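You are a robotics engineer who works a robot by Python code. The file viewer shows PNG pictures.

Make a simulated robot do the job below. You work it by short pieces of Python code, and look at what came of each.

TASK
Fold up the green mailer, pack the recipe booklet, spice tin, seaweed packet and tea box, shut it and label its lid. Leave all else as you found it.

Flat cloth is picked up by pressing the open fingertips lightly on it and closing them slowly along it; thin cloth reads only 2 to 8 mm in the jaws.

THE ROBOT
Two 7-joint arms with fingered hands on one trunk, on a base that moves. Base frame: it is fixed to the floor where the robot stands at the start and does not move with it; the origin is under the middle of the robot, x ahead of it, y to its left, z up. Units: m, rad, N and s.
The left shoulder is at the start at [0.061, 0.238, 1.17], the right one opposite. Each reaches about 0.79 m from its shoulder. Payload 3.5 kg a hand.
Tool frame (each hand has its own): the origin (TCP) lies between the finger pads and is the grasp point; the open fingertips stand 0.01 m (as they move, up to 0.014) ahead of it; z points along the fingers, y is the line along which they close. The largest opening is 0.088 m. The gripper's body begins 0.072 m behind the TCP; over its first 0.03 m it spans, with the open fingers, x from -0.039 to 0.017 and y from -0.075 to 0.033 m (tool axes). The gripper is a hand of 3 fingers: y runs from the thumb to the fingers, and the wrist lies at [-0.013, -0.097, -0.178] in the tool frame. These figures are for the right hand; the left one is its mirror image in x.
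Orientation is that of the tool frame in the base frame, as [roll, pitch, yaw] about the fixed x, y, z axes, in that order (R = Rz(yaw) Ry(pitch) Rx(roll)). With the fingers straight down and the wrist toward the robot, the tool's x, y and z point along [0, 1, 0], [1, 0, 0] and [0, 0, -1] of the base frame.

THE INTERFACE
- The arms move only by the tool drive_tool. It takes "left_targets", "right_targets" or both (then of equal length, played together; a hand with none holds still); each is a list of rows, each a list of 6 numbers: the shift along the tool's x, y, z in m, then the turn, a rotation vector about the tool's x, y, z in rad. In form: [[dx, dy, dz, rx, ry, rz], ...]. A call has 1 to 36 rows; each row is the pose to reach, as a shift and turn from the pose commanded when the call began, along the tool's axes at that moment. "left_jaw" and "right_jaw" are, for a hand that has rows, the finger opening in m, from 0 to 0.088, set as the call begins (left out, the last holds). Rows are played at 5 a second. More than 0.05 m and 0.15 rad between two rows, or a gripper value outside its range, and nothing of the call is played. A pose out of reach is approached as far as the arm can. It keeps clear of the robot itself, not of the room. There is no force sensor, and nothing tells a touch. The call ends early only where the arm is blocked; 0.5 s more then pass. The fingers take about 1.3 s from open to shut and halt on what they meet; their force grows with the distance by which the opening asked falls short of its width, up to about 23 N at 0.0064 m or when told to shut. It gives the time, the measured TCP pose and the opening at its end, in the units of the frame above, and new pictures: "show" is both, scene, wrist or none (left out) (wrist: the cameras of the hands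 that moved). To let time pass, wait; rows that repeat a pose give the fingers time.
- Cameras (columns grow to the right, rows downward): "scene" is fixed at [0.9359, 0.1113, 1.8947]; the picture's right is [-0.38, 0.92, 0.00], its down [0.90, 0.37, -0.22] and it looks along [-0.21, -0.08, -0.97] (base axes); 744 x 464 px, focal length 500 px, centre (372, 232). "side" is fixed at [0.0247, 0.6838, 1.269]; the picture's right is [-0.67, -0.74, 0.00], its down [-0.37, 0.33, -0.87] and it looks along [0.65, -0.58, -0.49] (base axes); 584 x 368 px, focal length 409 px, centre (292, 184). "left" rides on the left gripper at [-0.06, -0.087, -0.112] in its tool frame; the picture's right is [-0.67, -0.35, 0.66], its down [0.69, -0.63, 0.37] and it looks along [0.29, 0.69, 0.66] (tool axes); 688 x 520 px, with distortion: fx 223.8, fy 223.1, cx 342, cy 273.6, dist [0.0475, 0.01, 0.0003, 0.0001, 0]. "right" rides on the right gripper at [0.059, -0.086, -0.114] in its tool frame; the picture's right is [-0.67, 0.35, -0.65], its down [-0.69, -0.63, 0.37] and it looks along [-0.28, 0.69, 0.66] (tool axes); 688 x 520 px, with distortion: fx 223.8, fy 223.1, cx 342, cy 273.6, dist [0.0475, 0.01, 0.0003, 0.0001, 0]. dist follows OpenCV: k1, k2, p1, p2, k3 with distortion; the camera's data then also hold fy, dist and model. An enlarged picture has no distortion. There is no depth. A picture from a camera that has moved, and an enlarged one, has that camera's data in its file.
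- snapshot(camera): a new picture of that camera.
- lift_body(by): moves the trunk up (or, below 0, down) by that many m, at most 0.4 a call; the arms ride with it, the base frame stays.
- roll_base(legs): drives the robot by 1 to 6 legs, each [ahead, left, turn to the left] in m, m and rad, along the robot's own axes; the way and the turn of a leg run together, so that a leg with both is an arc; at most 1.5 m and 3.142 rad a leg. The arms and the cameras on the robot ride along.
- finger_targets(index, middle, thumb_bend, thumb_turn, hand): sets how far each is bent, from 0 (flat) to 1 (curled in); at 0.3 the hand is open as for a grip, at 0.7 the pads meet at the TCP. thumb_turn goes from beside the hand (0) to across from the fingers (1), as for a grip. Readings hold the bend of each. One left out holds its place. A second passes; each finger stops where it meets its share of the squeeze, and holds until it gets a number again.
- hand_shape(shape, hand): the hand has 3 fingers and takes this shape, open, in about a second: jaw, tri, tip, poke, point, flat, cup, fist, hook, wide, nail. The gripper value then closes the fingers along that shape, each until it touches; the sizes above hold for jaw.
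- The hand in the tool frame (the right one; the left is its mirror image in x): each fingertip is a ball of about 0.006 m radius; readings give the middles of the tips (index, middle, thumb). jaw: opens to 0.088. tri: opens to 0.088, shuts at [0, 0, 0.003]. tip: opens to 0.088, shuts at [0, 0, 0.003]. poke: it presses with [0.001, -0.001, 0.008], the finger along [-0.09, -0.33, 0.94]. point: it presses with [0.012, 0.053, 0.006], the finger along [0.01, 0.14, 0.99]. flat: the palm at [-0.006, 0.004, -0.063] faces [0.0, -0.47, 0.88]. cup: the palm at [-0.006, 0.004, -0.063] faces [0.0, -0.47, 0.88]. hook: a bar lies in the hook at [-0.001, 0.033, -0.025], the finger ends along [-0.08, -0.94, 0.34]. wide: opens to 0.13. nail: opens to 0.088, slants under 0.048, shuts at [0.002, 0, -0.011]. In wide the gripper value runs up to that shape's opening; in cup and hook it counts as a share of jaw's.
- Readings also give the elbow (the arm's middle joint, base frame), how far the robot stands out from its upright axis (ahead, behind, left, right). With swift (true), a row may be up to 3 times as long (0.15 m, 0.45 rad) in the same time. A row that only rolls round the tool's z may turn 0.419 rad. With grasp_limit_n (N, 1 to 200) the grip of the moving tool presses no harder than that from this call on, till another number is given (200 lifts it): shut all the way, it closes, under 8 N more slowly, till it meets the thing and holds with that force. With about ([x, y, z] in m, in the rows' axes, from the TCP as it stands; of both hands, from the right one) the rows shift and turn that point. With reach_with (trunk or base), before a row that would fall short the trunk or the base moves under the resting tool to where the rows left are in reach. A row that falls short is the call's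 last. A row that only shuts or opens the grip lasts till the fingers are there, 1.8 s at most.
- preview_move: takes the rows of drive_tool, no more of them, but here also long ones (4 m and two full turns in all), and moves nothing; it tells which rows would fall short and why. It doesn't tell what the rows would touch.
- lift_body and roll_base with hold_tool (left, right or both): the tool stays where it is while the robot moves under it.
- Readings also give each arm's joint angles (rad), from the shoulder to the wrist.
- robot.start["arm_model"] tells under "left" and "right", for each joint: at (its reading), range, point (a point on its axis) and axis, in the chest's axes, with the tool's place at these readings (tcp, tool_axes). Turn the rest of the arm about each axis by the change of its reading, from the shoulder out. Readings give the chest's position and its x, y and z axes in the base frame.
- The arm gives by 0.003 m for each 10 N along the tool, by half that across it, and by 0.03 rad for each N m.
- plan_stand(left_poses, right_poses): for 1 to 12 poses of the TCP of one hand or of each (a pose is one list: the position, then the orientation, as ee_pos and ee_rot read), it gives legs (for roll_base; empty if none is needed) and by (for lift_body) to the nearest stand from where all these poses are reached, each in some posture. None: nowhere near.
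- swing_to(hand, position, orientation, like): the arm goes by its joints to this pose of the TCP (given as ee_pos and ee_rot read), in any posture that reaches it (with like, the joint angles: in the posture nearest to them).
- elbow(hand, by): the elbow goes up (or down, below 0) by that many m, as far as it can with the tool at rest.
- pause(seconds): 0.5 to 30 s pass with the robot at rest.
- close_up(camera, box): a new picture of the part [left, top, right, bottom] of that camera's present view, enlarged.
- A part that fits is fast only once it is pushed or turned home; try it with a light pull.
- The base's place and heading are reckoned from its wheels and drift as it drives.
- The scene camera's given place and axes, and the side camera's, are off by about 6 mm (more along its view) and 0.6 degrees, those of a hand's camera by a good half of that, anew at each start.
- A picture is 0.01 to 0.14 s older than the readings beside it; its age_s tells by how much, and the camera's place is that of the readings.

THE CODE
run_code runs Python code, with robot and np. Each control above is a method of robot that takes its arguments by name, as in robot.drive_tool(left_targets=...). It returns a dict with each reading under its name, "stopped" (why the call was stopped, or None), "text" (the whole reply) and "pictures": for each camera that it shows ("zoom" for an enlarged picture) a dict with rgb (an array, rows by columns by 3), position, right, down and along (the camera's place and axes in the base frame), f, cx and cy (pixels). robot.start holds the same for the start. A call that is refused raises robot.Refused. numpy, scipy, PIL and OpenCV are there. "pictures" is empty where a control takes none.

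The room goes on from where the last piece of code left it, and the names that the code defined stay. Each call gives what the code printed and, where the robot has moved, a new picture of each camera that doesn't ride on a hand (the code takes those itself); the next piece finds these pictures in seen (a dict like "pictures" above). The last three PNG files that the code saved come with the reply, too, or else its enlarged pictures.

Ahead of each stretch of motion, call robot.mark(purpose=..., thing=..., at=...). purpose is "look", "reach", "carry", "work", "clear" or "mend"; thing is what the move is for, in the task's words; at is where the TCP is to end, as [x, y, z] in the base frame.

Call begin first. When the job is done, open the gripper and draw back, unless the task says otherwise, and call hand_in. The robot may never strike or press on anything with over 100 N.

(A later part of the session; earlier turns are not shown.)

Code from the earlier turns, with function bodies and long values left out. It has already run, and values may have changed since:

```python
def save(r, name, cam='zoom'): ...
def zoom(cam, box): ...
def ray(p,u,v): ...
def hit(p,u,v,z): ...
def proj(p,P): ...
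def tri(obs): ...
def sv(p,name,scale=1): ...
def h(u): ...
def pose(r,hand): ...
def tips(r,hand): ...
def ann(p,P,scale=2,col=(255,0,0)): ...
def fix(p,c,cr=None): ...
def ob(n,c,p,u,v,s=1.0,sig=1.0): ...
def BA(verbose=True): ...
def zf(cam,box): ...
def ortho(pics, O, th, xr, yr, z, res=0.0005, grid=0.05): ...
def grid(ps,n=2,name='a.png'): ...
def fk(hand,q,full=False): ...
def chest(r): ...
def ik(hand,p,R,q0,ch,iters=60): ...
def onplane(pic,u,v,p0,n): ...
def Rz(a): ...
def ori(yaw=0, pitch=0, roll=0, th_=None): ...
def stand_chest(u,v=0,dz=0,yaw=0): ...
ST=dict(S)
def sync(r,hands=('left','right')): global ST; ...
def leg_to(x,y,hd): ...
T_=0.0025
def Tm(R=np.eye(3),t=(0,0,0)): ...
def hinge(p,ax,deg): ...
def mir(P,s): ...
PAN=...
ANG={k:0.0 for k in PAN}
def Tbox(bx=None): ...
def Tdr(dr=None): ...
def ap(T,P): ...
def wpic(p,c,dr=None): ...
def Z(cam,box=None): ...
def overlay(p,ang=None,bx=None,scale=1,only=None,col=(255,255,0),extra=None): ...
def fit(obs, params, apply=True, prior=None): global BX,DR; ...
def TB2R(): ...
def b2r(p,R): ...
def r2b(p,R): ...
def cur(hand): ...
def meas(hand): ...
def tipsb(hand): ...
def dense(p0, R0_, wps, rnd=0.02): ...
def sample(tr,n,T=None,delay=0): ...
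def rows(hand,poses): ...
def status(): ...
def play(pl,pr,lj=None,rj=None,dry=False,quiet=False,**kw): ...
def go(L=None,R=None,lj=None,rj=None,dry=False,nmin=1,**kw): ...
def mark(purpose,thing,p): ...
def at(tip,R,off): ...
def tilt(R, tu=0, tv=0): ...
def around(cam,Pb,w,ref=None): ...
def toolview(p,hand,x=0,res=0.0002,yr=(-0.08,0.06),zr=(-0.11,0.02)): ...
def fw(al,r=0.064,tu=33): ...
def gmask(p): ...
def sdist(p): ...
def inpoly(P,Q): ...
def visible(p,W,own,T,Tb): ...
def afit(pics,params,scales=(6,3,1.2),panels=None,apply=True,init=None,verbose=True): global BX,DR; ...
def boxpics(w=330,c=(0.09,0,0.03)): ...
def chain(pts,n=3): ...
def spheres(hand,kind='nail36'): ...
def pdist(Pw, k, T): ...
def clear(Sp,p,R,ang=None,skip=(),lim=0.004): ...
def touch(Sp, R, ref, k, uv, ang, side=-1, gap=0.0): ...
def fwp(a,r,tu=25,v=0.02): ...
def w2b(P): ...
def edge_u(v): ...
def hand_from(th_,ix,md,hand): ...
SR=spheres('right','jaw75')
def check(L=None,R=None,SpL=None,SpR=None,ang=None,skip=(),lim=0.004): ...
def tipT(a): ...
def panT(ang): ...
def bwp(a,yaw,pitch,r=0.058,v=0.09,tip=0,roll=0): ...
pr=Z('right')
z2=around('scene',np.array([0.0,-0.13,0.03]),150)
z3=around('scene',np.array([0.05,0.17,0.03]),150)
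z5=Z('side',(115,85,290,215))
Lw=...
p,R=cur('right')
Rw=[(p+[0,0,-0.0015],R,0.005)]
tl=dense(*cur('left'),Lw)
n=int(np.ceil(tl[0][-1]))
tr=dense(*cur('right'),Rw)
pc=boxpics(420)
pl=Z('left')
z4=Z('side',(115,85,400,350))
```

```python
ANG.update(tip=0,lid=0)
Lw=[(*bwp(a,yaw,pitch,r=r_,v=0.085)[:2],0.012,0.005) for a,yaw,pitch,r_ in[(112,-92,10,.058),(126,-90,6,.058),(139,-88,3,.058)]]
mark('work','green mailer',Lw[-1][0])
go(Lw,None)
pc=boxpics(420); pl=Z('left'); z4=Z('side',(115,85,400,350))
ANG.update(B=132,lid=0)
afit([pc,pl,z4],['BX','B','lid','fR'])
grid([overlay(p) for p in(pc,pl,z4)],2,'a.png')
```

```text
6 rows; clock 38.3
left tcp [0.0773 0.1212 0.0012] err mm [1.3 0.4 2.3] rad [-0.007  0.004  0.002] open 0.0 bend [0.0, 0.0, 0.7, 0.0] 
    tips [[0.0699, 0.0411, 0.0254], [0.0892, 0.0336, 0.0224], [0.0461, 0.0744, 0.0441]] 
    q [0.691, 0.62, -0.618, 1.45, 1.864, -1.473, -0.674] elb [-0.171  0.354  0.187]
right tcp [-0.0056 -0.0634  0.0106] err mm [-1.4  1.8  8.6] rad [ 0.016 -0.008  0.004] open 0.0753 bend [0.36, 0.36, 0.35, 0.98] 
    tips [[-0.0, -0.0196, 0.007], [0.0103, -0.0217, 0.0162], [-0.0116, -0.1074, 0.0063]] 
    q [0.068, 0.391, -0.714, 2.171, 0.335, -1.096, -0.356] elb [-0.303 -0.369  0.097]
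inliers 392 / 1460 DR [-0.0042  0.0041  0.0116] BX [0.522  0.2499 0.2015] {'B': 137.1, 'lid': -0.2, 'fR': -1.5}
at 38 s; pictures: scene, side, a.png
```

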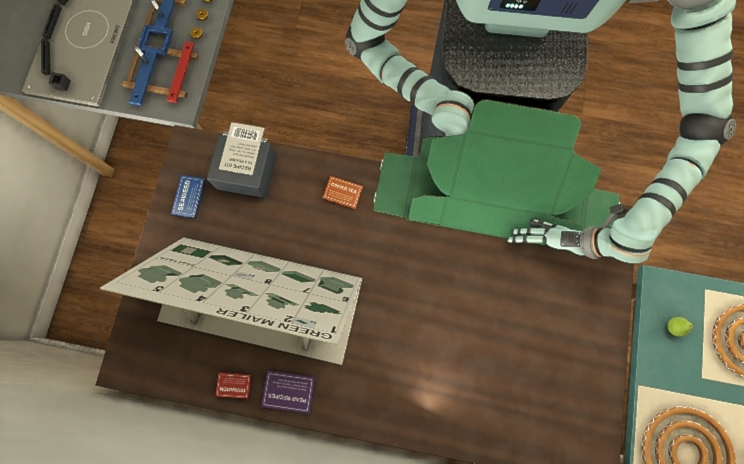

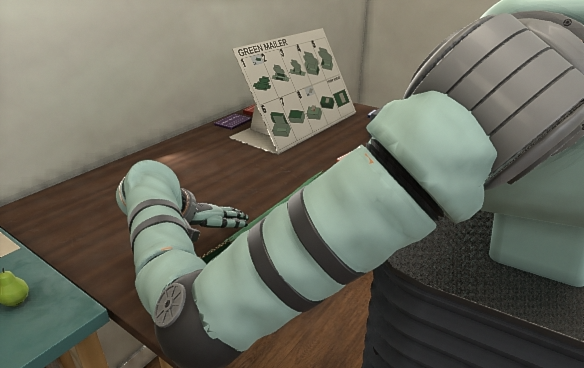

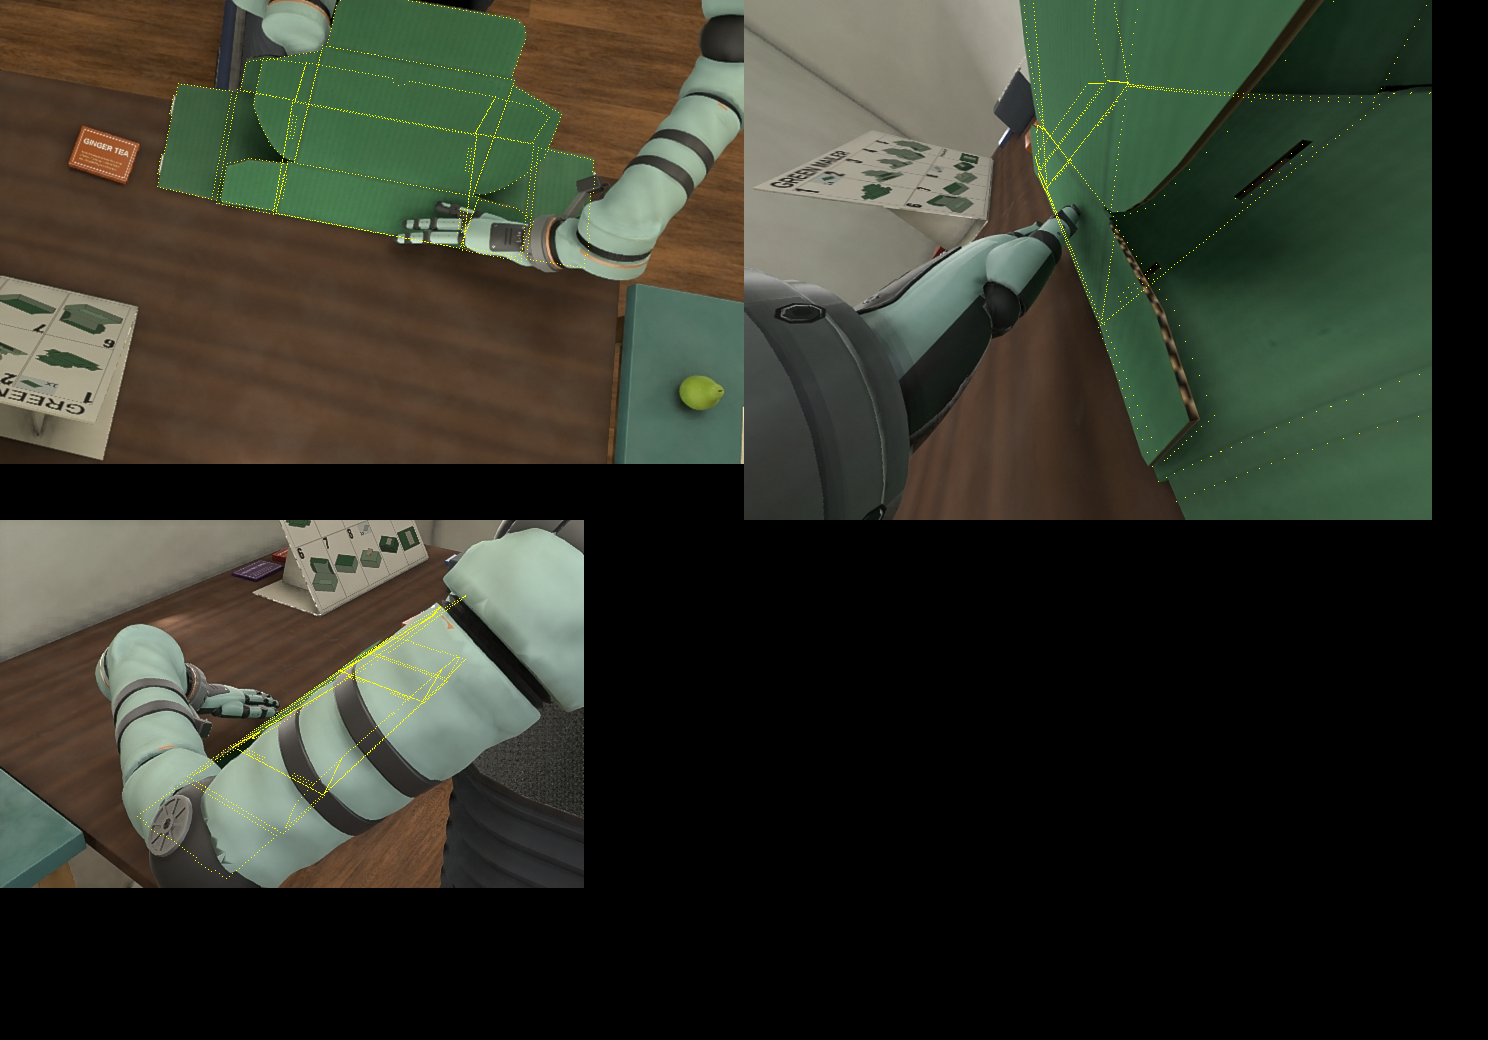

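```python
afit([pc],['BX'],scales=(2,1.2),panels=['oL','oR','iL','iR'])
Lw=[(*bwp(a,yaw,pitch,r=r_,v=0.09)[:2],0.02,0.006) for a,yaw,pitch,r_ in[(120,-91,8,.058),(100,-92,12,.058),(80,-91,15,.059),(60,-87,19,.06)]]+[((0.172,0.15,0.005),ori(-85,22),0.025,0.015),((0.175,0.21,0.045),ori(-85,25),0.025)]
p,R=cur('right'); Rh=ori(80,0.5,0); Rw=[(np.r_[p[:2]+[0.0,0],0.0045],Rh,0.025)]
tl=dense(*cur('left'),Lw); n=int(np.ceil(tl[0][-1]))+2; tr=dense(*cur('right'),Rw); nr=int(np.ceil(tr[0][-1])); print(n,nr)
n=max(n,nr+4)
mark('clear','green mailer',Lw[-1][0])
play(sample(tl,n),sample(tr,n,T=nr,delay=n-nr))
pc=boxpics(420); pl=Z('left'); pr=Z('right'); z4=Z('side',(115,85,400,350))
ANG.update(B=66,lid=0,fR=0,F=70)
afit([pc,z4],['BX','B','lid','F'])
grid([overlay(p) for p in(pc,pl,z4,pr)],2,'a.png')
```

```text
inliers 83 / 191 DR [-0.0042  0.0041  0.0116] BX [0.5212 0.2529 0.2004] {}
13 10
14 rows; clock 42.4
left tcp [0.1744 0.2112 0.0452] err mm [-0.6  1.2  0.2] rad [-0.006 -0.001  0.001] open 0.0 bend [0.0, 0.0, 0.32, 0.0] 
    tips [[0.1698, 0.1455, 0.0974], [0.1895, 0.1386, 0.0978], [0.1426, 0.1821, 0.1004]] 
    q [1.028, 0.508, -0.321, 0.442, 2.372, -1.873, -1.211] elb [-0.094  0.311  0.253]
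right tcp [-0.0056 -0.0666  0.0089] err mm [-0.1  0.6  4.4] rad [ 0.002 -0.001 -0.002] open 0.0726 bend [0.36, 0.35, 0.38, 0.97] 
    tips [[-0.0032, -0.023, 0.0069], [0.011, -0.0249, 0.0066], [-0.0158, -0.1088, 0.007]] 
    q [0.363, 0.415, -0.534, 1.969, 1.3, -1.593, -0.04] elb [-0.204 -0.37   0.114]
inliers 636 / 1518 DR [-0.0042  0.0041  0.0116] BX [0.5194 0.2504 0.2077] {'B': 55.5, 'lid': 1.0, 'F': 67.9}
at 42 s; pictures: scene, side, a.png
```

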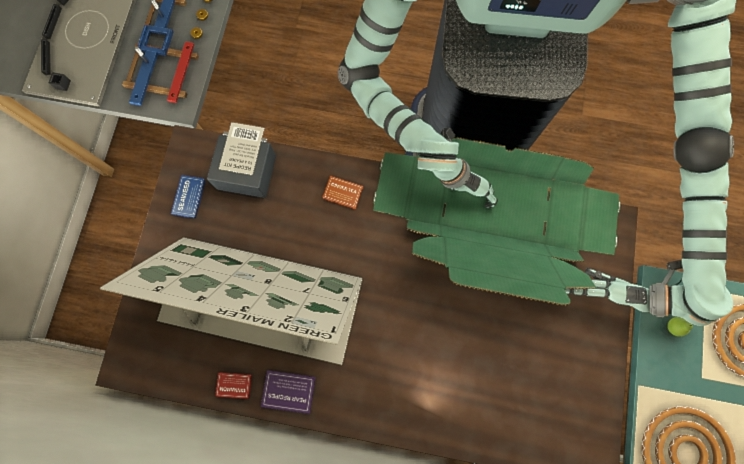

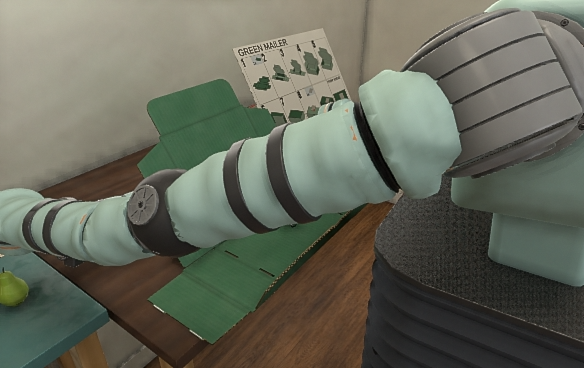

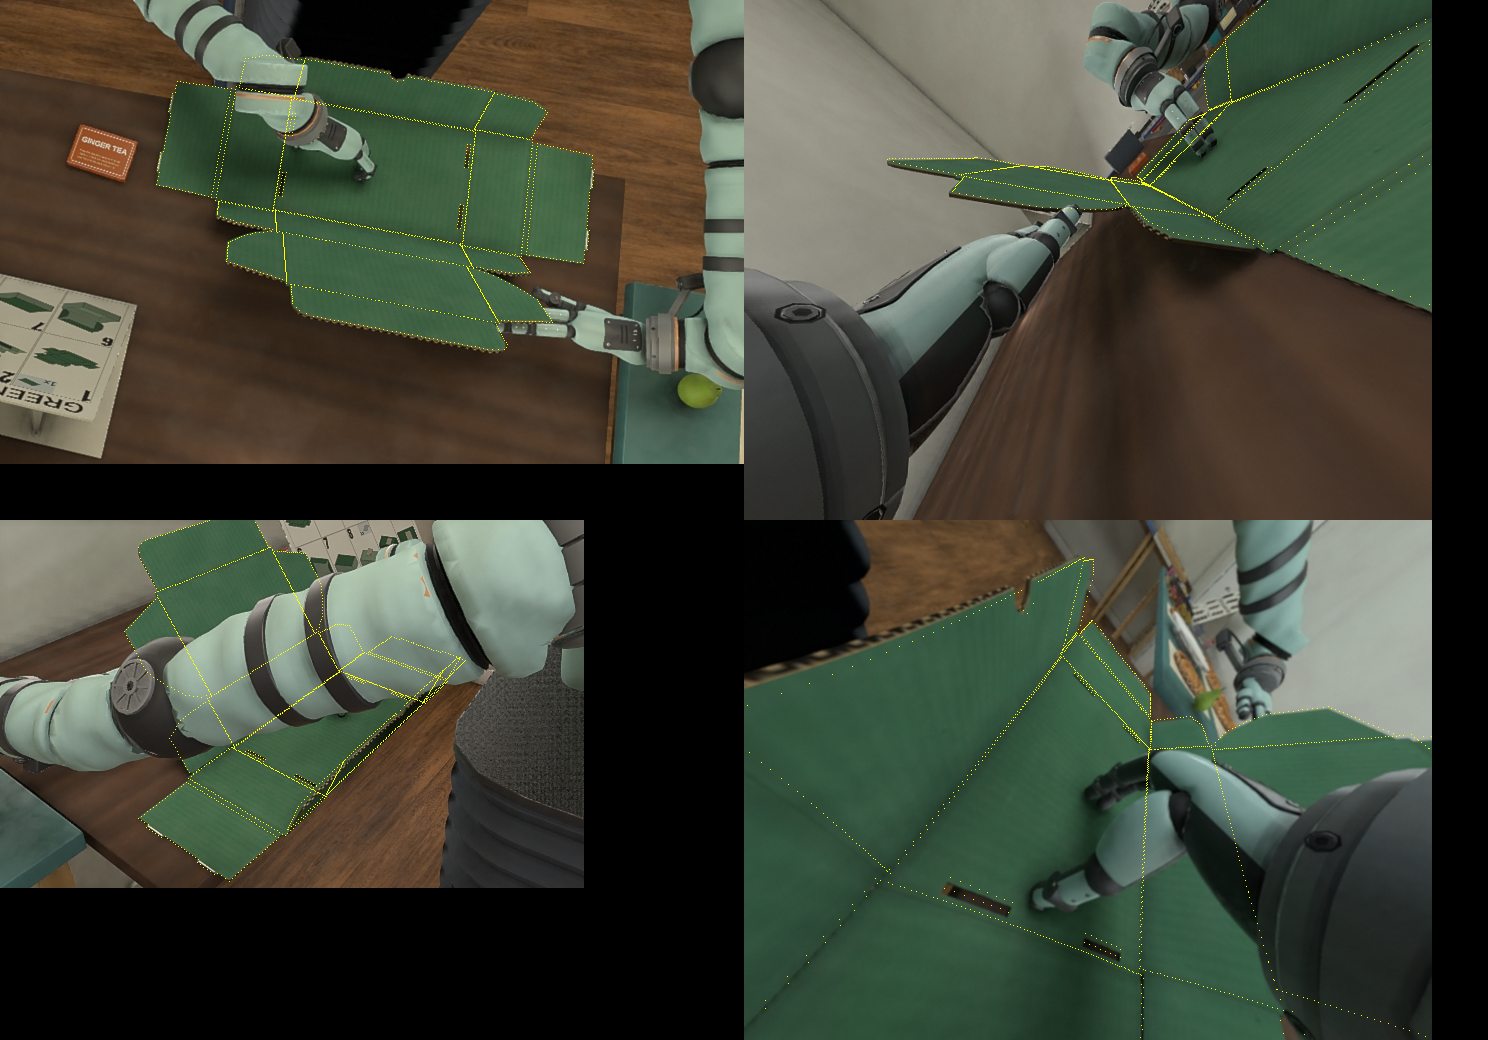

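```python
mark('reach','green mailer',(0.13,0.19,0.035))
r=robot.hand_shape(shape='jaw',hand='left'); sync(r,())
SJ0=spheres('left','jaw0'); tp=np.array([0,0,0.003])
def earp(Sp,k,e,R,s=0.058,h=0.034,gap=0):
    su=1 if k[1]=='B' else -1; sv_=1 if k[2]=='L' else -1
    return touch(Sp,R,tp,k,(su*(0.079+h),sv_*(0.1205+s)),{k:e},gap=gap)
q=np.array(ST['left_joint angles']); chb=r2b(*chest(ST))
EB=[(0,-78,28,-8),(25,-78,28,-8),(50,-78,26,-5),(75,-75,22,0),(100,-70,20,0),(125,-62,18,5),(148,-55,16,10)]
for e,yaw,pitch,tu in EB:
    p,R=earp(SJ0,'eBL',e,tilt(ori(yaw,pitch),tu)); q,er,P=ik('left',p,R,q,chb,100)
    print('B',e,p,clear(SJ0,p,R,{'eBL':e},lim=0.01),round(er,4),np.round(q,2))
EF=[(0,-75,15,18),(25,-78,15,15),(50,-80,18,10),(75,-85,18,5),(100,-90,18,0),(125,-95,16,-8),(148,-98,14,-14)]
for e,yaw,pitch,tu in EF:
    p,R=earp(SJ0,'eFL',e,tilt(ori(yaw,pitch),tu),h=0.03); q,er,P=ik('left',p,R,q,chb,100)
    print('F',e,p,clear(SJ0,p,R,{'eFL':e,'eBL':72},lim=0.01),round(er,4),np.round(q,2))
```

```text
B 0 [0.1251 0.1799 0.0111] {'eBL': (0.0, 12), 'table': (1.6, 9)} 0.0 [ 0.71  0.55 -0.34  0.95  2.29 -1.61 -0.97]
B 25 [0.1011 0.1875 0.0275] {'eBL': (0.0, 13)} 0.0001 [ 0.61  0.62 -0.33  1.16  2.3  -1.58 -0.89]
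B 50 [0.077  0.1814 0.044 ] {'eBL': (0.0, 13)} 0.0001 [ 0.52  0.68 -0.32  1.4   2.24 -1.51 -0.83]
B 75 [0.0569 0.1596 0.0578] {'eBL': (0.0, 13)} 0.0 [ 0.42  0.71 -0.32  1.66  2.03 -1.34 -0.72]
B 100 [0.048  0.1306 0.0639] {'eBL': (0.0, 24)} 0.0002 [ 0.4   0.71 -0.37  1.81  1.82 -1.22 -0.54]
B 125 [0.0515 0.1    0.0612] {'eBL': (0.0, 25)} 0.0 [ 0.35  0.63 -0.4   1.93  1.47 -1.09 -0.36]
B 148 [0.0632 0.0786 0.053 ] {'eBL': (0.0, 29)} 0.0 [ 0.31  0.51 -0.42  1.96  1.16 -1.03 -0.25]
F 0 [-0.115   0.1793  0.0196] {'eFL': (0.0, 23)} 0.0001 [-0.26  0.97 -0.29  2.22  1.75 -0.78 -1.19]
F 25 [-0.0956  0.1875  0.0275] {'eFL': (0.0, 23)} 0.0001 [-0.13  1.03 -0.31  2.17  1.85 -0.87 -1.12]
F 50 [-0.0703  0.185   0.0377] {'eFL': (0.0, 23)} 0.0001 [ 0.03  1.04 -0.36  2.07  2.01 -0.97 -1.07]
F 75 [-0.0464  0.1672  0.0474] {'eFL': (0.0, 23)} 0.0002 [ 0.25  1.03 -0.49  1.99  2.09 -1.1  -0.95]
F 100 [-0.0341  0.1318  0.0523] {'eFL': (0.0, 24)} 0.0001 [ 0.44  0.96 -0.62  1.92  2.12 -1.19 -0.83]
F 125 [-0.0383  0.0996  0.0503] {'eFL': (0.0, 16)} 0.0001 [ 0.59  0.88 -0.75  1.84  2.19 -1.3  -0.69]
F 148 [-0.0507  0.079   0.0451] {'eFL': (0.0, 19)} 0.0 [ 0.66  0.83 -0.83  1.79  2.23 -1.36 -0.62]
at 44 s; pictures: scene, side
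```

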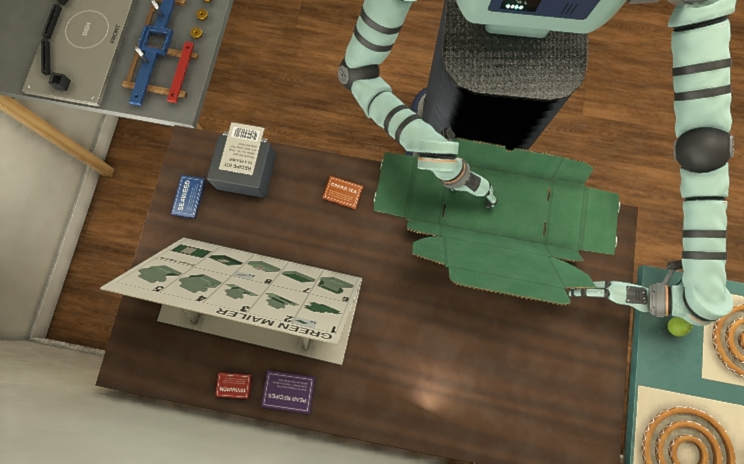

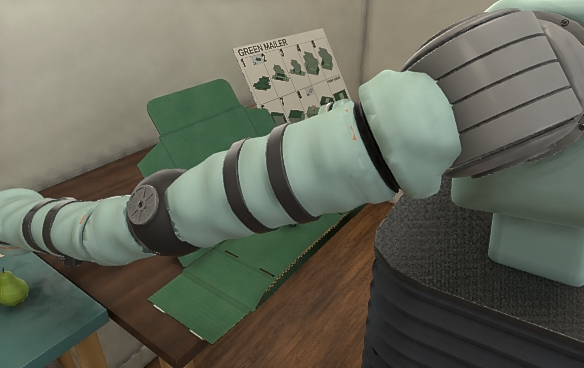

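```python
EB=[(0,-78,24,-8,.036),(25,-78,22,-8,.032),(50,-78,22,-5,.028),(75,-75,22,0,.026),(100,-70,22,0,.026),(122,-62,20,5,.026),(143,-55,18,10,.026)]
WB=[earp(SJ0,'eBL',e,tilt(ori(yaw,pitch),tu),s=0.062,h=h_) for e,yaw,pitch,tu,h_ in EB]
Lw=[(WB[0][0]+[0.02,0.008,0.018],WB[0][1],0.008,0.008),(WB[0][0]+[0.004,0,0.001],WB[0][1],0.008,0.004)]+[(*w,0.016,0.008) for w in WB[1:]]
check(Lw,None,SJ0,SR,skip=('eBL',),lim=0.005)
mark('work','green mailer',Lw[-1][0])
go(Lw,None,lj=0.0)
pc=boxpics(420); pl=Z('left'); pr=Z('right'); z3=around('scene',np.array([0.03,0.12,0.04]),170)
ANG.update(eBL=138,B=50)
afit([pc,pl,pr,z3],['BX','B','eBL'],scales=(3,1.2))
grid([overlay(p) for p in(z3,pl,pr)],2,'a.png')
```

```text
rows 26 hand-hand min 0.088
26 rows; clock 50.1
left tcp [0.054  0.0804 0.0499] err mm [-0.   1.4  0.5] rad [-0.006 -0.001 -0.003] open 0.0001 bend [0.72, 0.71, 0.74, 1.0] 
    tips [[0.05, 0.0781, 0.047], [0.0604, 0.0818, 0.049], [0.0552, 0.0812, 0.0488]] 
    q [0.243, 0.496, -0.384, 1.983, 1.196, -0.998, -0.339] elb [-0.297  0.34   0.116]
right tcp [-0.0037 -0.0645  0.009 ] err mm [-0.1  0.7  4.5] rad [ 0.009 -0.005 -0.002] open 0.0752 bend [0.36, 0.36, 0.36, 0.98] 
    tips [[-0.001, -0.0208, 0.0073], [0.0132, -0.0228, 0.0071], [-0.0117, -0.1077, 0.0048]] 
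    q [0.361, 0.414, -0.531, 1.965, 1.302, -1.587, -0.049] elb [-0.205 -0.364  0.114]
inliers 849 / 1981 DR [-0.0042  0.0041  0.0116] BX [0.5197 0.2504 0.2091] {'B': 50.7, 'eBL': 137.6}
at 50 s; pictures: scene, side, a.png
```

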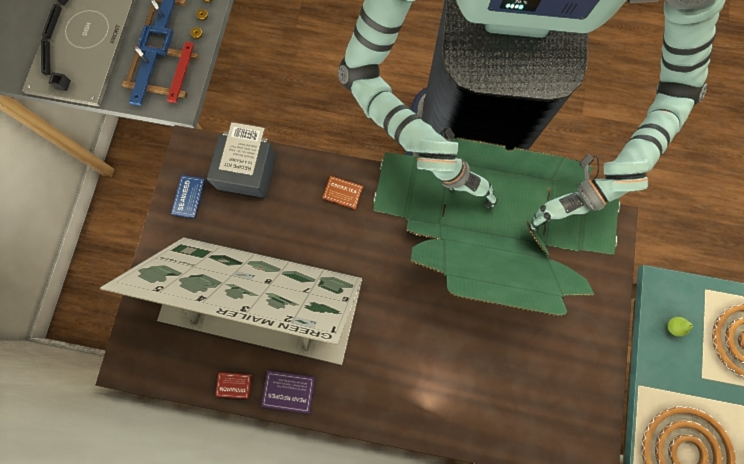

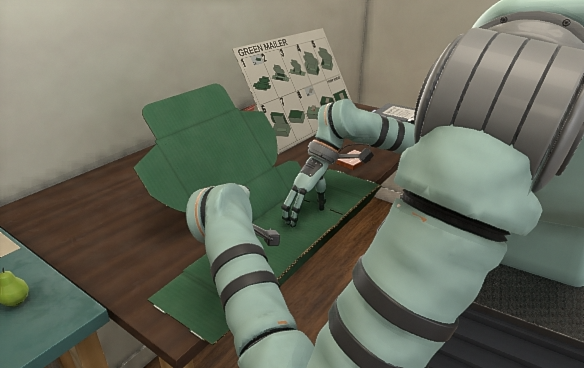

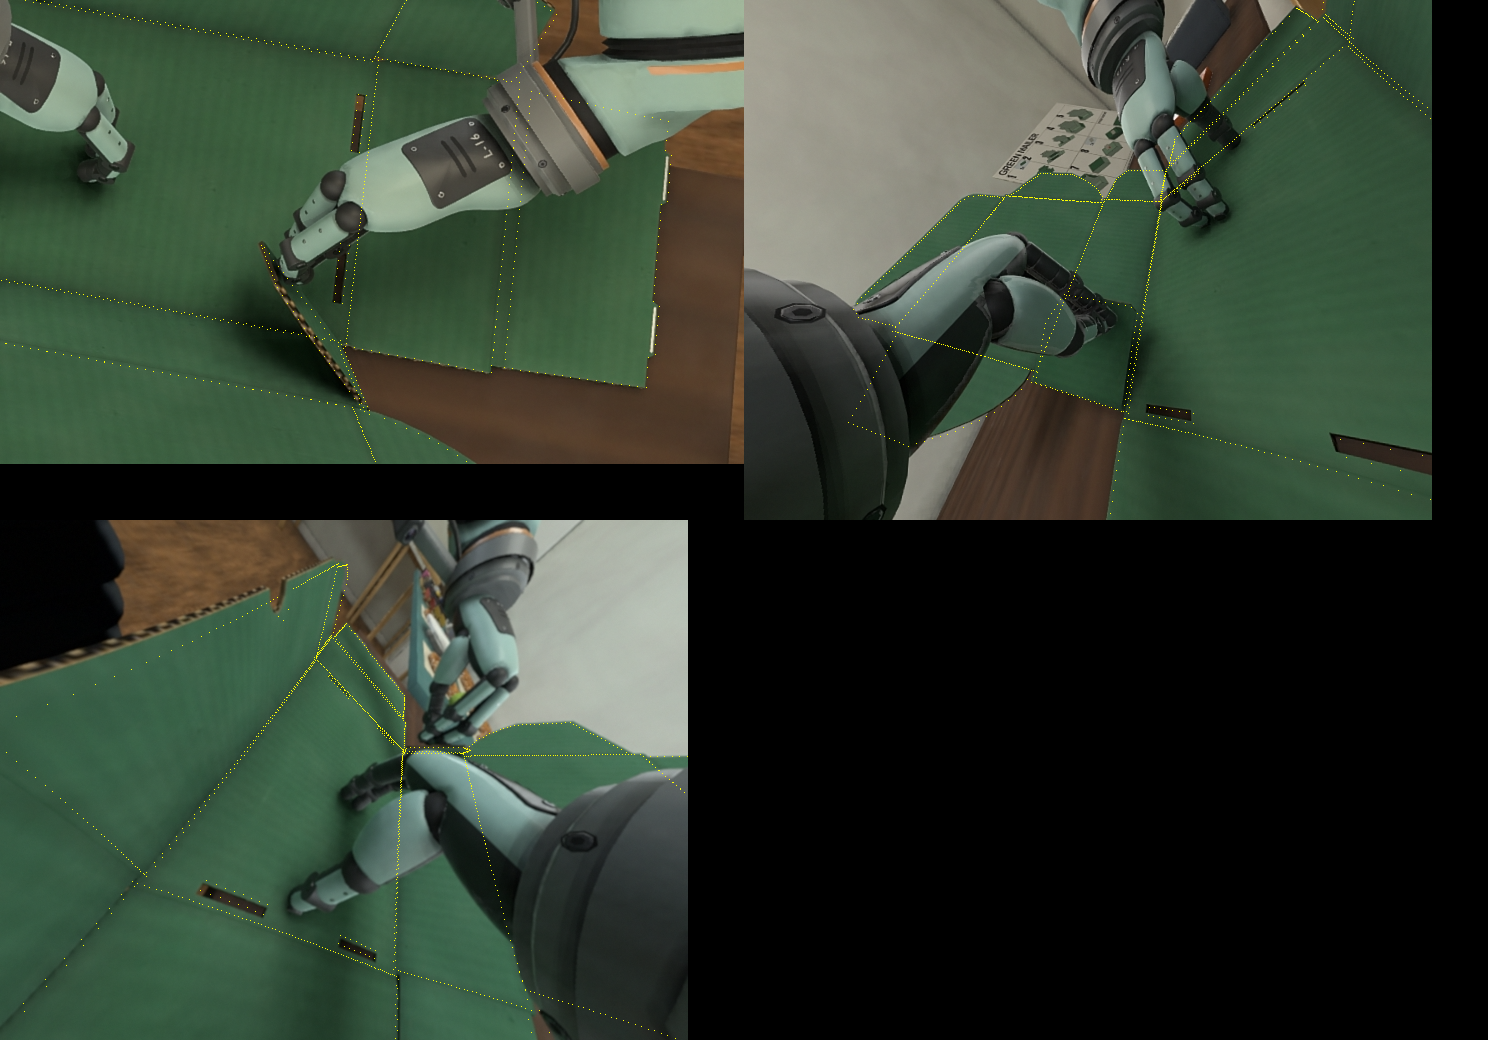

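```python
ANG.update(B=55,eBL=70,F=68)
EF=[(0,-75,15,16,.036),(25,-78,15,14,.032),(50,-80,18,10,.028),(75,-85,20,5,.026),(100,-88,22,0,.024),(122,-92,20,-8,.024),(143,-95,18,-14,.024)]
WF=[earp(SJ0,'eFL',e,tilt(ori(yaw,pitch),tu),s=0.062,h=h_) for e,yaw,pitch,tu,h_ in EF]
Lw=[(WB[4][0]+[-0.008,0,0.002],ori(-66,20),0.025,0.02),((0.0,0.185,0.048),tilt(ori(-72,18),5),0.035,0.03),((-0.085,0.232,0.035),tilt(ori(-75,15),12),0.035,0.02),((-0.124,0.215,0.025),WF[0][1],0.025,0.012),(WF[0][0]+[-0.005,0,0],WF[0][1],0.016,0.006)]+[(*w,0.018,0.008) for w in WF[1:]]
check(Lw[:5],None,SJ0,SR,lim=0.005)
check(Lw,None,SJ0,SR,skip=('eFL',),lim=0.005)
go(Lw,None,dry=True)
```

```text
6 L {'eBL': (2.5, 8)} R {}
7 L {'eBL': (-2.9, 29)} R {}
8 L {'eBL': (3.4, 28)} R {}
18 L {'eFL': (2.6, 24)} R {}
22 L {'eFL': (4.8, 23)} R {}
23 L {'eFL': (4.7, 23)} R {}
rows 12 hand-hand min 0.092
6 L {'eBL': (2.6, 8)} R {}
7 L {'eBL': (-2.6, 29)} R {}
8 L {'eBL': (2.9, 28)} R {}
rows 25 hand-hand min 0.081
25 rows every row is in reach
left fingertips at the last pose, as now bent (base frame): [[0.45, 0.323, 0.824], [0.461, 0.322, 0.821], [0.456, 0.324, 0.824]]
at 50 s; pictures: scene, side
```

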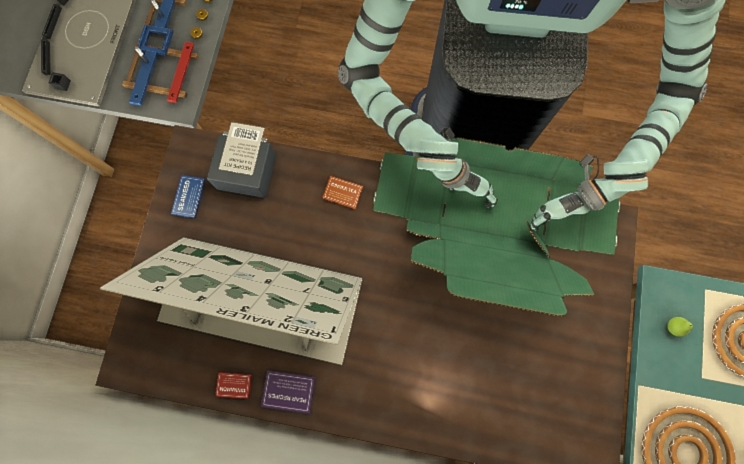

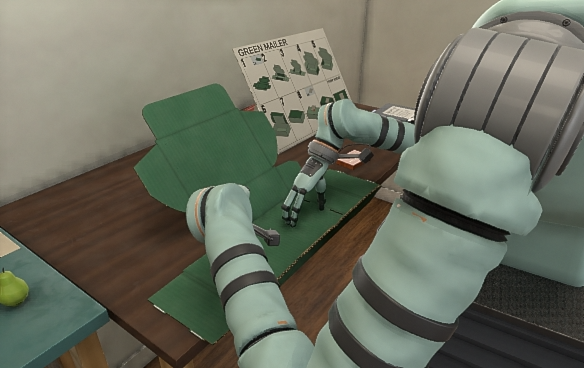

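```python
mark('work','green mailer',Lw[-1][0])
go(Lw,None)
pl=Z('left'); pr=Z('right'); z3=around('scene',np.array([0.0,0.12,0.04]),190)
ANG.update(eFL=138,F=65)
afit([pl,pr,z3],['BX','B','F','eBL','eFL'],scales=(4,2,1.2))
grid([overlay(p) for p in(z3,pl,pr)],2,'a.png')
```

```text
25 rows; clock 55.5
left tcp [-0.0427  0.0798  0.0428] err mm [0.2 0.  1.2] rad [0.    0.001 0.   ] open 0.0001 bend [0.72, 0.71, 0.74, 1.0] 
    tips [[-0.0479, 0.0809, 0.0419], [-0.0377, 0.077, 0.0395], [-0.0418, 0.0798, 0.0413]] 
    q [0.52, 0.731, -0.637, 1.773, 2.189, -1.478, -0.562] elb [-0.22   0.391  0.176]
right tcp [-0.0042 -0.0643  0.009 ] err mm [-0.1  0.9  4.5] rad [ 0.006 -0.003  0.   ] open 0.0743 bend [0.36, 0.36, 0.37, 0.98] 
    tips [[-0.0015, -0.0206, 0.0072], [0.0127, -0.0226, 0.007], [-0.0118, -0.1065, 0.0054]] 
    q [0.363, 0.415, -0.532, 1.967, 1.304, -1.592, -0.044] elb [-0.206 -0.365  0.111]
inliers 515 / 1173 DR [-0.0042  0.0041  0.0116] BX [0.5213 0.2503 0.2123] {'B': 50.5, 'F': 68.6, 'eBL': 70.1, 'eFL': 136.9}
at 55 s; pictures: scene, side, a.png
```

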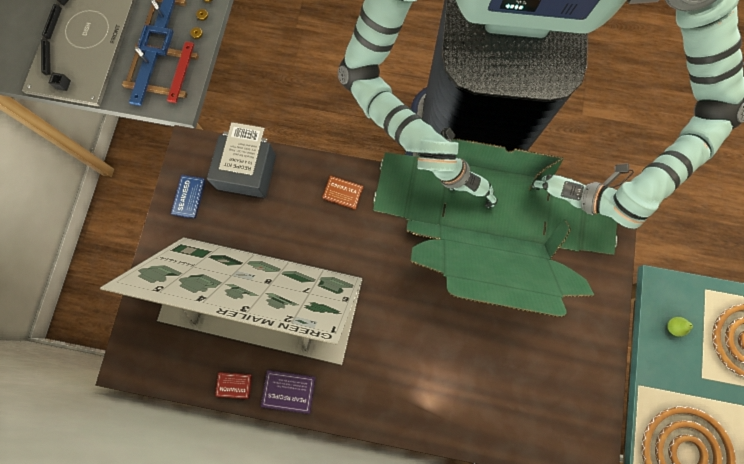

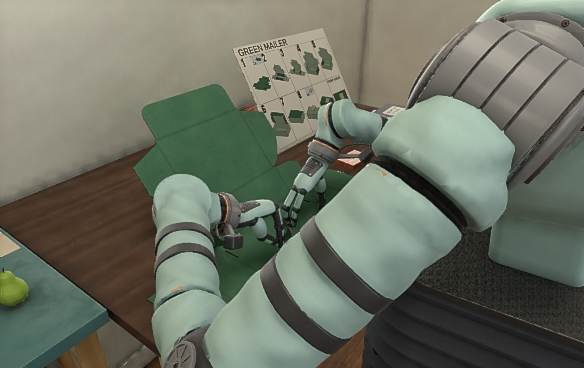

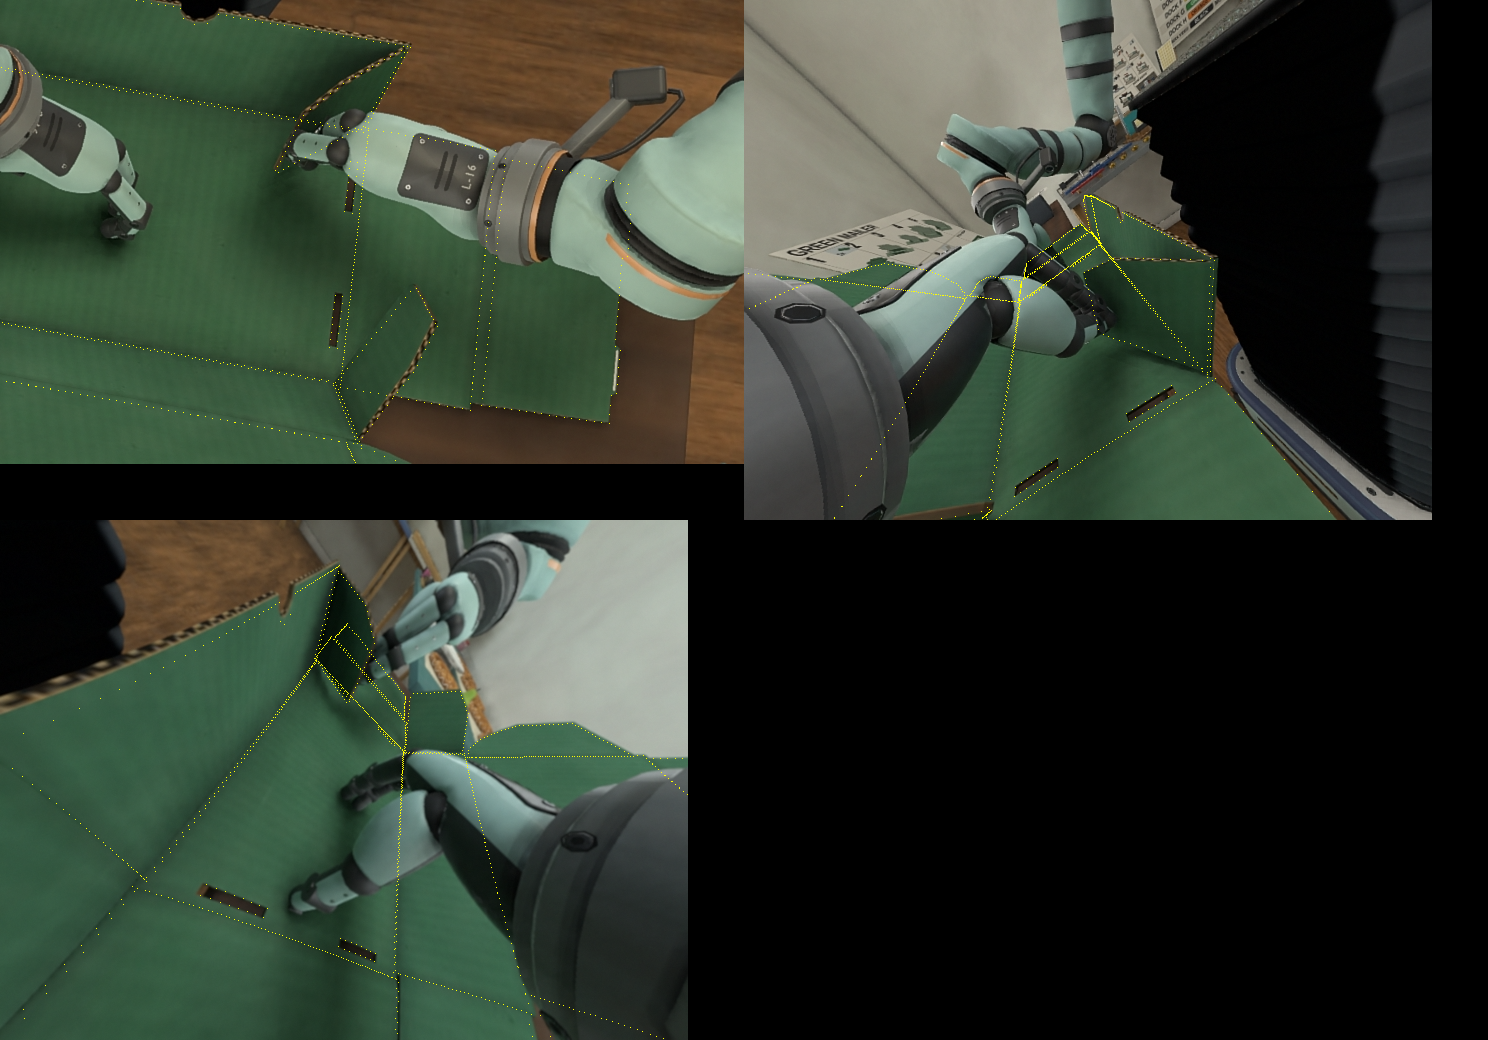

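```python
ANG.update(eFL=70,eBL=70,F=68,B=50.5,lid=0.5)
afit([pl,pr,z3,boxpics(420)],['BX'],scales=(2,1.2),panels=['base','oL','iL','oR','iR'])
print(edge_u(0.24),edge_u(-0.24))
def sidep(Sp,sd,th1,rho,R,u,r,ref):
    s=1 if sd=='L' else -1; an={'o'+sd:th1,'s'+sd:rho/2,'i'+sd:rho/2}
    p,R=touch(Sp,R,ref,'i'+sd,(u,s*(0.2055+r)),an); return p,R,an
q=np.array(ST['left_joint angles']); WA=[]
for th1,pitch,tu,u in[(0,20,38,-0.067),(12,24,36,-0.067),(25,30,30,-0.065),(40,36,20,-0.055),(52,38,10,-0.035)]:
    p,R,an=sidep(SJ0,'L',th1,0,tilt(ori(-88,pitch),tu),u,0.04,tp); q,er,P=ik('left',p,R,q,chb,100); WA.append((p,R))
    print(th1,p,clear(SJ0,p,R,an,lim=0.008),round(er,4),np.round(q,2),np.round(P[5],3),np.round(P[3],3))
SJ58=spheres('left','jaw58'); ft58=np.array([0.002,0.035,0.003]); WBs=[]
for th1,rho,pitch,u in[(65,0,38,-0.01),(78,0,36,0),(89,0,35,0),(90,25,35,0),(90,50,34,0),(90,70,33,0),(90,90,31,0)]:
    p,R,an=sidep(SJ58,'L',th1,rho,ori(-90,pitch),u,0.046,ft58); q,er,P=ik('left',p,R,q,chb,100); WBs.append((p,R))
    print(th1,rho,p,clear(SJ58,p,R,{**an,'eFL':90,'eBL':90},lim=0.008),round(er,4),np.round(q,2),np.round(P[5],3))
```

```text
inliers 300 / 757 DR [-0.0042  0.0041  0.0116] BX [0.5211 0.2505 0.2136] {}
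-0.048990458976889126 -0.051307237206194865
0 [-0.0688  0.2465 -0.0391] {'iL': (0.0, 23), 'table': (-47.0, 9)} 0.0 [-0.18  0.65 -0.04  1.73  2.19 -1.34 -1.94] [-0.145  0.399  0.071] [-0.423  0.381  0.145]
12 [-0.0686  0.2532 -0.0165] {'iL': (0.0, 23), 'table': (-24.8, 9)} 0.0 [-0.15  0.71 -0.04  1.73  2.31 -1.41 -1.88] [-0.135  0.414  0.087] [-0.414  0.398  0.156]
25 [-0.0663  0.2561  0.0084] {'iL': (0.0, 22), 'table': (-0.6, 9)} 0.0001 [-0.08  0.8  -0.07  1.69  2.49 -1.5  -1.76] [-0.113  0.429  0.103] [-0.393  0.418  0.17 ]
40 [-0.0559  0.2478  0.0447] {'iL': (0.0, 22)} 0.0001 [ 0.03  0.89 -0.15  1.67  2.65 -1.56 -1.55] [-0.08   0.431  0.129] [-0.361  0.437  0.187]
52 [-0.0355  0.2301  0.074 ] {'iL': (0.0, 23)} 0.0001 [ 0.16  0.94 -0.23  1.66  2.7  -1.54 -1.32] [-0.043  0.416  0.154] [-0.326  0.444  0.198]
65 0 [-0.012   0.2163  0.0912] {'iL': (0.0, 26)} 0.0 [ 0.33  0.94 -0.33  1.59  2.75 -1.6  -1.1 ] [0.001 0.402 0.172]
78 0 [-0.002   0.1881  0.1041] {'iL': (0.0, 26)} 0.0 [ 0.38  0.93 -0.36  1.66  2.65 -1.5  -1.03] [0.011 0.371 0.191]
89 0 [-0.002   0.1634  0.109 ] {'iL': (0.0, 29)} 0.0 [ 0.4   0.91 -0.39  1.72  2.57 -1.43 -0.99] [0.011 0.345 0.199]
90 25 [-0.002   0.1396  0.1077] {'iL': (0.0, 29)} 0.0 [ 0.42  0.87 -0.42  1.76  2.5  -1.37 -0.97] [0.011 0.321 0.198]
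90 50 [-0.002   0.1209  0.0982] {'iL': (0.0, 29)} 0.0 [ 0.43  0.84 -0.46  1.77  2.42 -1.33 -0.95] [0.011 0.301 0.191]
90 70 [-0.002   0.11    0.0856] {'oL': (7.8, 9), 'iL': (0.0, 29)} 0.0 [ 0.43  0.81 -0.48  1.76  2.37 -1.31 -0.95] [0.011 0.288 0.182]
90 90 [-0.002   0.1044  0.0706] {'oL': (2.9, 9), 'iL': (0.0, 29)} 0.0 [ 0.44  0.79 -0.51  1.75  2.31 -1.29 -0.95] [0.011 0.279 0.173]
at 55 s; pictures: 174_zoom.png
```

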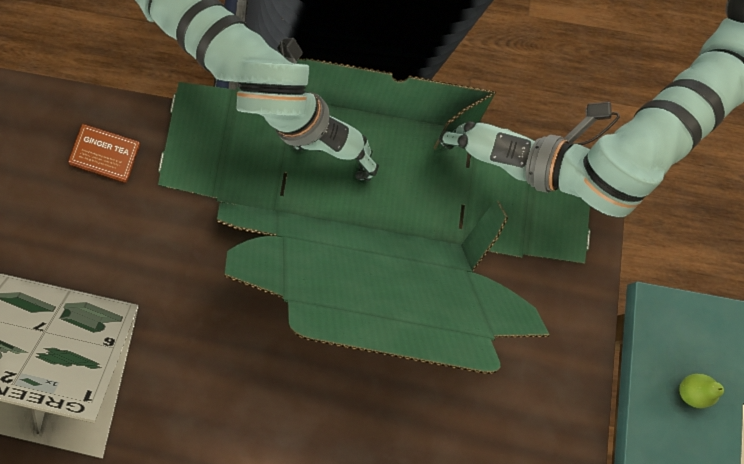

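```python
def clear(Sp,p,R,ang=None,skip=(),lim=0.004):
    T=panT({**ANG,**(ang or {})}); W=p+Sp[:,:3]@R.T; out={}
    for k in PAN:
        if k in skip: continue
        d=pdist(W,k,T)-Sp[:,3]
        if d.min()<lim: out[k]=(round(float(d.min())*1000,1),int(d.argmin()))
    du=np.maximum(edge_u(W[:,1])-W[:,0],0); dz=W[:,2]+T_; d=np.where(du>0,np.hypot(du,np.maximum(dz,0)),dz)-Sp[:,3]
    if d.min()<lim and 'table' not in skip: out['table']=(round(float(d.min())*1000,1),int(d.argmin()))
    return out
WA=[sidep(SJ0,'L',th1,0,tilt(ori(-85,pitch),tu),u,0.04,tp)[:2] for th1,pitch,tu,u in[(0,20,38,-0.068),(12,24,36,-0.068),(25,30,30,-0.066),(40,36,20,-0.056),(52,38,10,-0.035)]]
Lw0=[(WF[4][0]+[0.006,0.004,0.002],ori(-88,20),0.025,0.015),((-0.035,0.20,0.042),tilt(ori(-86,20),14),0.035,0.025),((-0.098,0.24,0.022),tilt(ori(-85,20),32),0.03,0.015),((-0.096,0.2465,-0.038),WA[0][1],0.025,0.012),(WA[0][0]+[0,0,-0.003],WA[0][1],0.015,0.004)]
Lw=Lw0+[(*w,0.018,0.008) for w in WA[1:]]
check(Lw0,None,SJ0,SR,lim=0.004)
go(Lw,None,dry=True)
```

```text
2 L {'eFL': (1.7, 3)} R {}
3 L {'eFL': (-4.5, 3)} R {}
4 L {'eFL': (-6.9, 3)} R {}
5 L {'eFL': (-6.9, 4)} R {}
6 L {'eFL': (-6.8, 6)} R {}
7 L {'eFL': (-6.7, 7)} R {}
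8 L {'eFL': (-2.1, 19)} R {}
9 L {'eFL': (-6.7, 13)} R {}
27 L {'iL': (2.6, 23)} R {}
rows 14 hand-hand min 0.084
25 rows every row is in reach
left fingertips at the last pose, as now bent (base frame): [[0.426, 0.469, 0.854], [0.437, 0.47, 0.857], [0.432, 0.471, 0.856]]
at 55 s; pictures: scene, side
```

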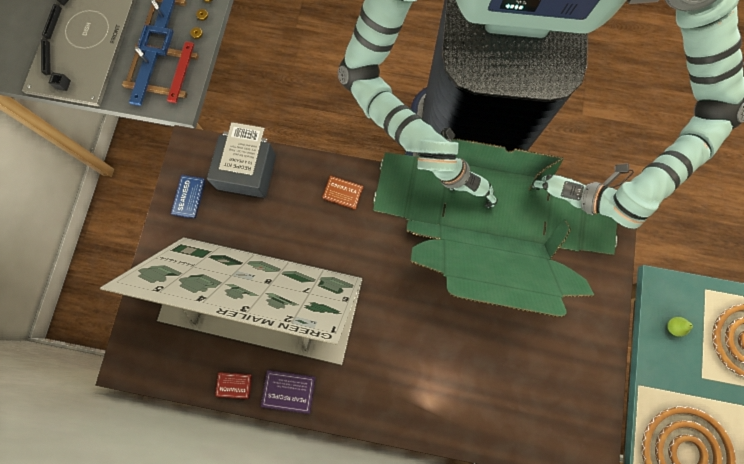

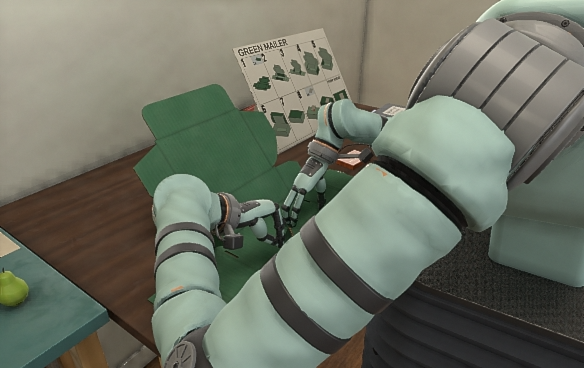

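```python
mark('work','green mailer',Lw[-1][0])
go(Lw,None)
def shots(c,w=190): return Z('left'),Z('right'),around('scene',np.array(c),w)
pl,pr,z3=shots([0.0,0.14,0.05],220)
ANG.update(oL=50,sL=2,iL=2)
afit([pl,pr,z3],['BX','B','F','eBL','eFL','oL','iL'],scales=(4,2,1.2))
grid([overlay(p) for p in(z3,pl,pr)],2,'a.png')
```

```text
25 rows; clock 60.9
left tcp [-0.0359  0.2325  0.0737] err mm [-0.3  2.6 -0.5] rad [-0.002 -0.003 -0.   ] open 0.0001 bend [0.72, 0.71, 0.75, 1.0] 
    tips [[-0.0403, 0.2319, 0.0706], [-0.0297, 0.2301, 0.0737], [-0.0352, 0.2321, 0.0735]] 
    q [0.103, 0.895, -0.154, 1.702, 2.653, -1.517, -1.297] elb [-0.34  0.44  0.19]
right tcp [-0.0056 -0.0639  0.009 ] err mm [0.1 1.  4.5] rad [ 0.011 -0.007 -0.005] open 0.0741 bend [0.36, 0.36, 0.37, 0.98] 
    tips [[-0.0025, -0.0202, 0.0074], [0.0117, -0.0224, 0.0072], [-0.0144, -0.1086, 0.0056]] 
    q [0.36, 0.414, -0.529, 1.967, 1.3, -1.585, -0.049] elb [-0.21  -0.362  0.114]
inliers 560 / 1195 DR [-0.0042  0.0041  0.0116] BX [0.533  0.2527 0.0623] {'B': 49.1, 'F': 67.0, 'eBL': 66.8, 'eFL': 67.0, 'oL': 44.3, 'iL': 7.5}
at 61 s; pictures: scene, side, a.png
```

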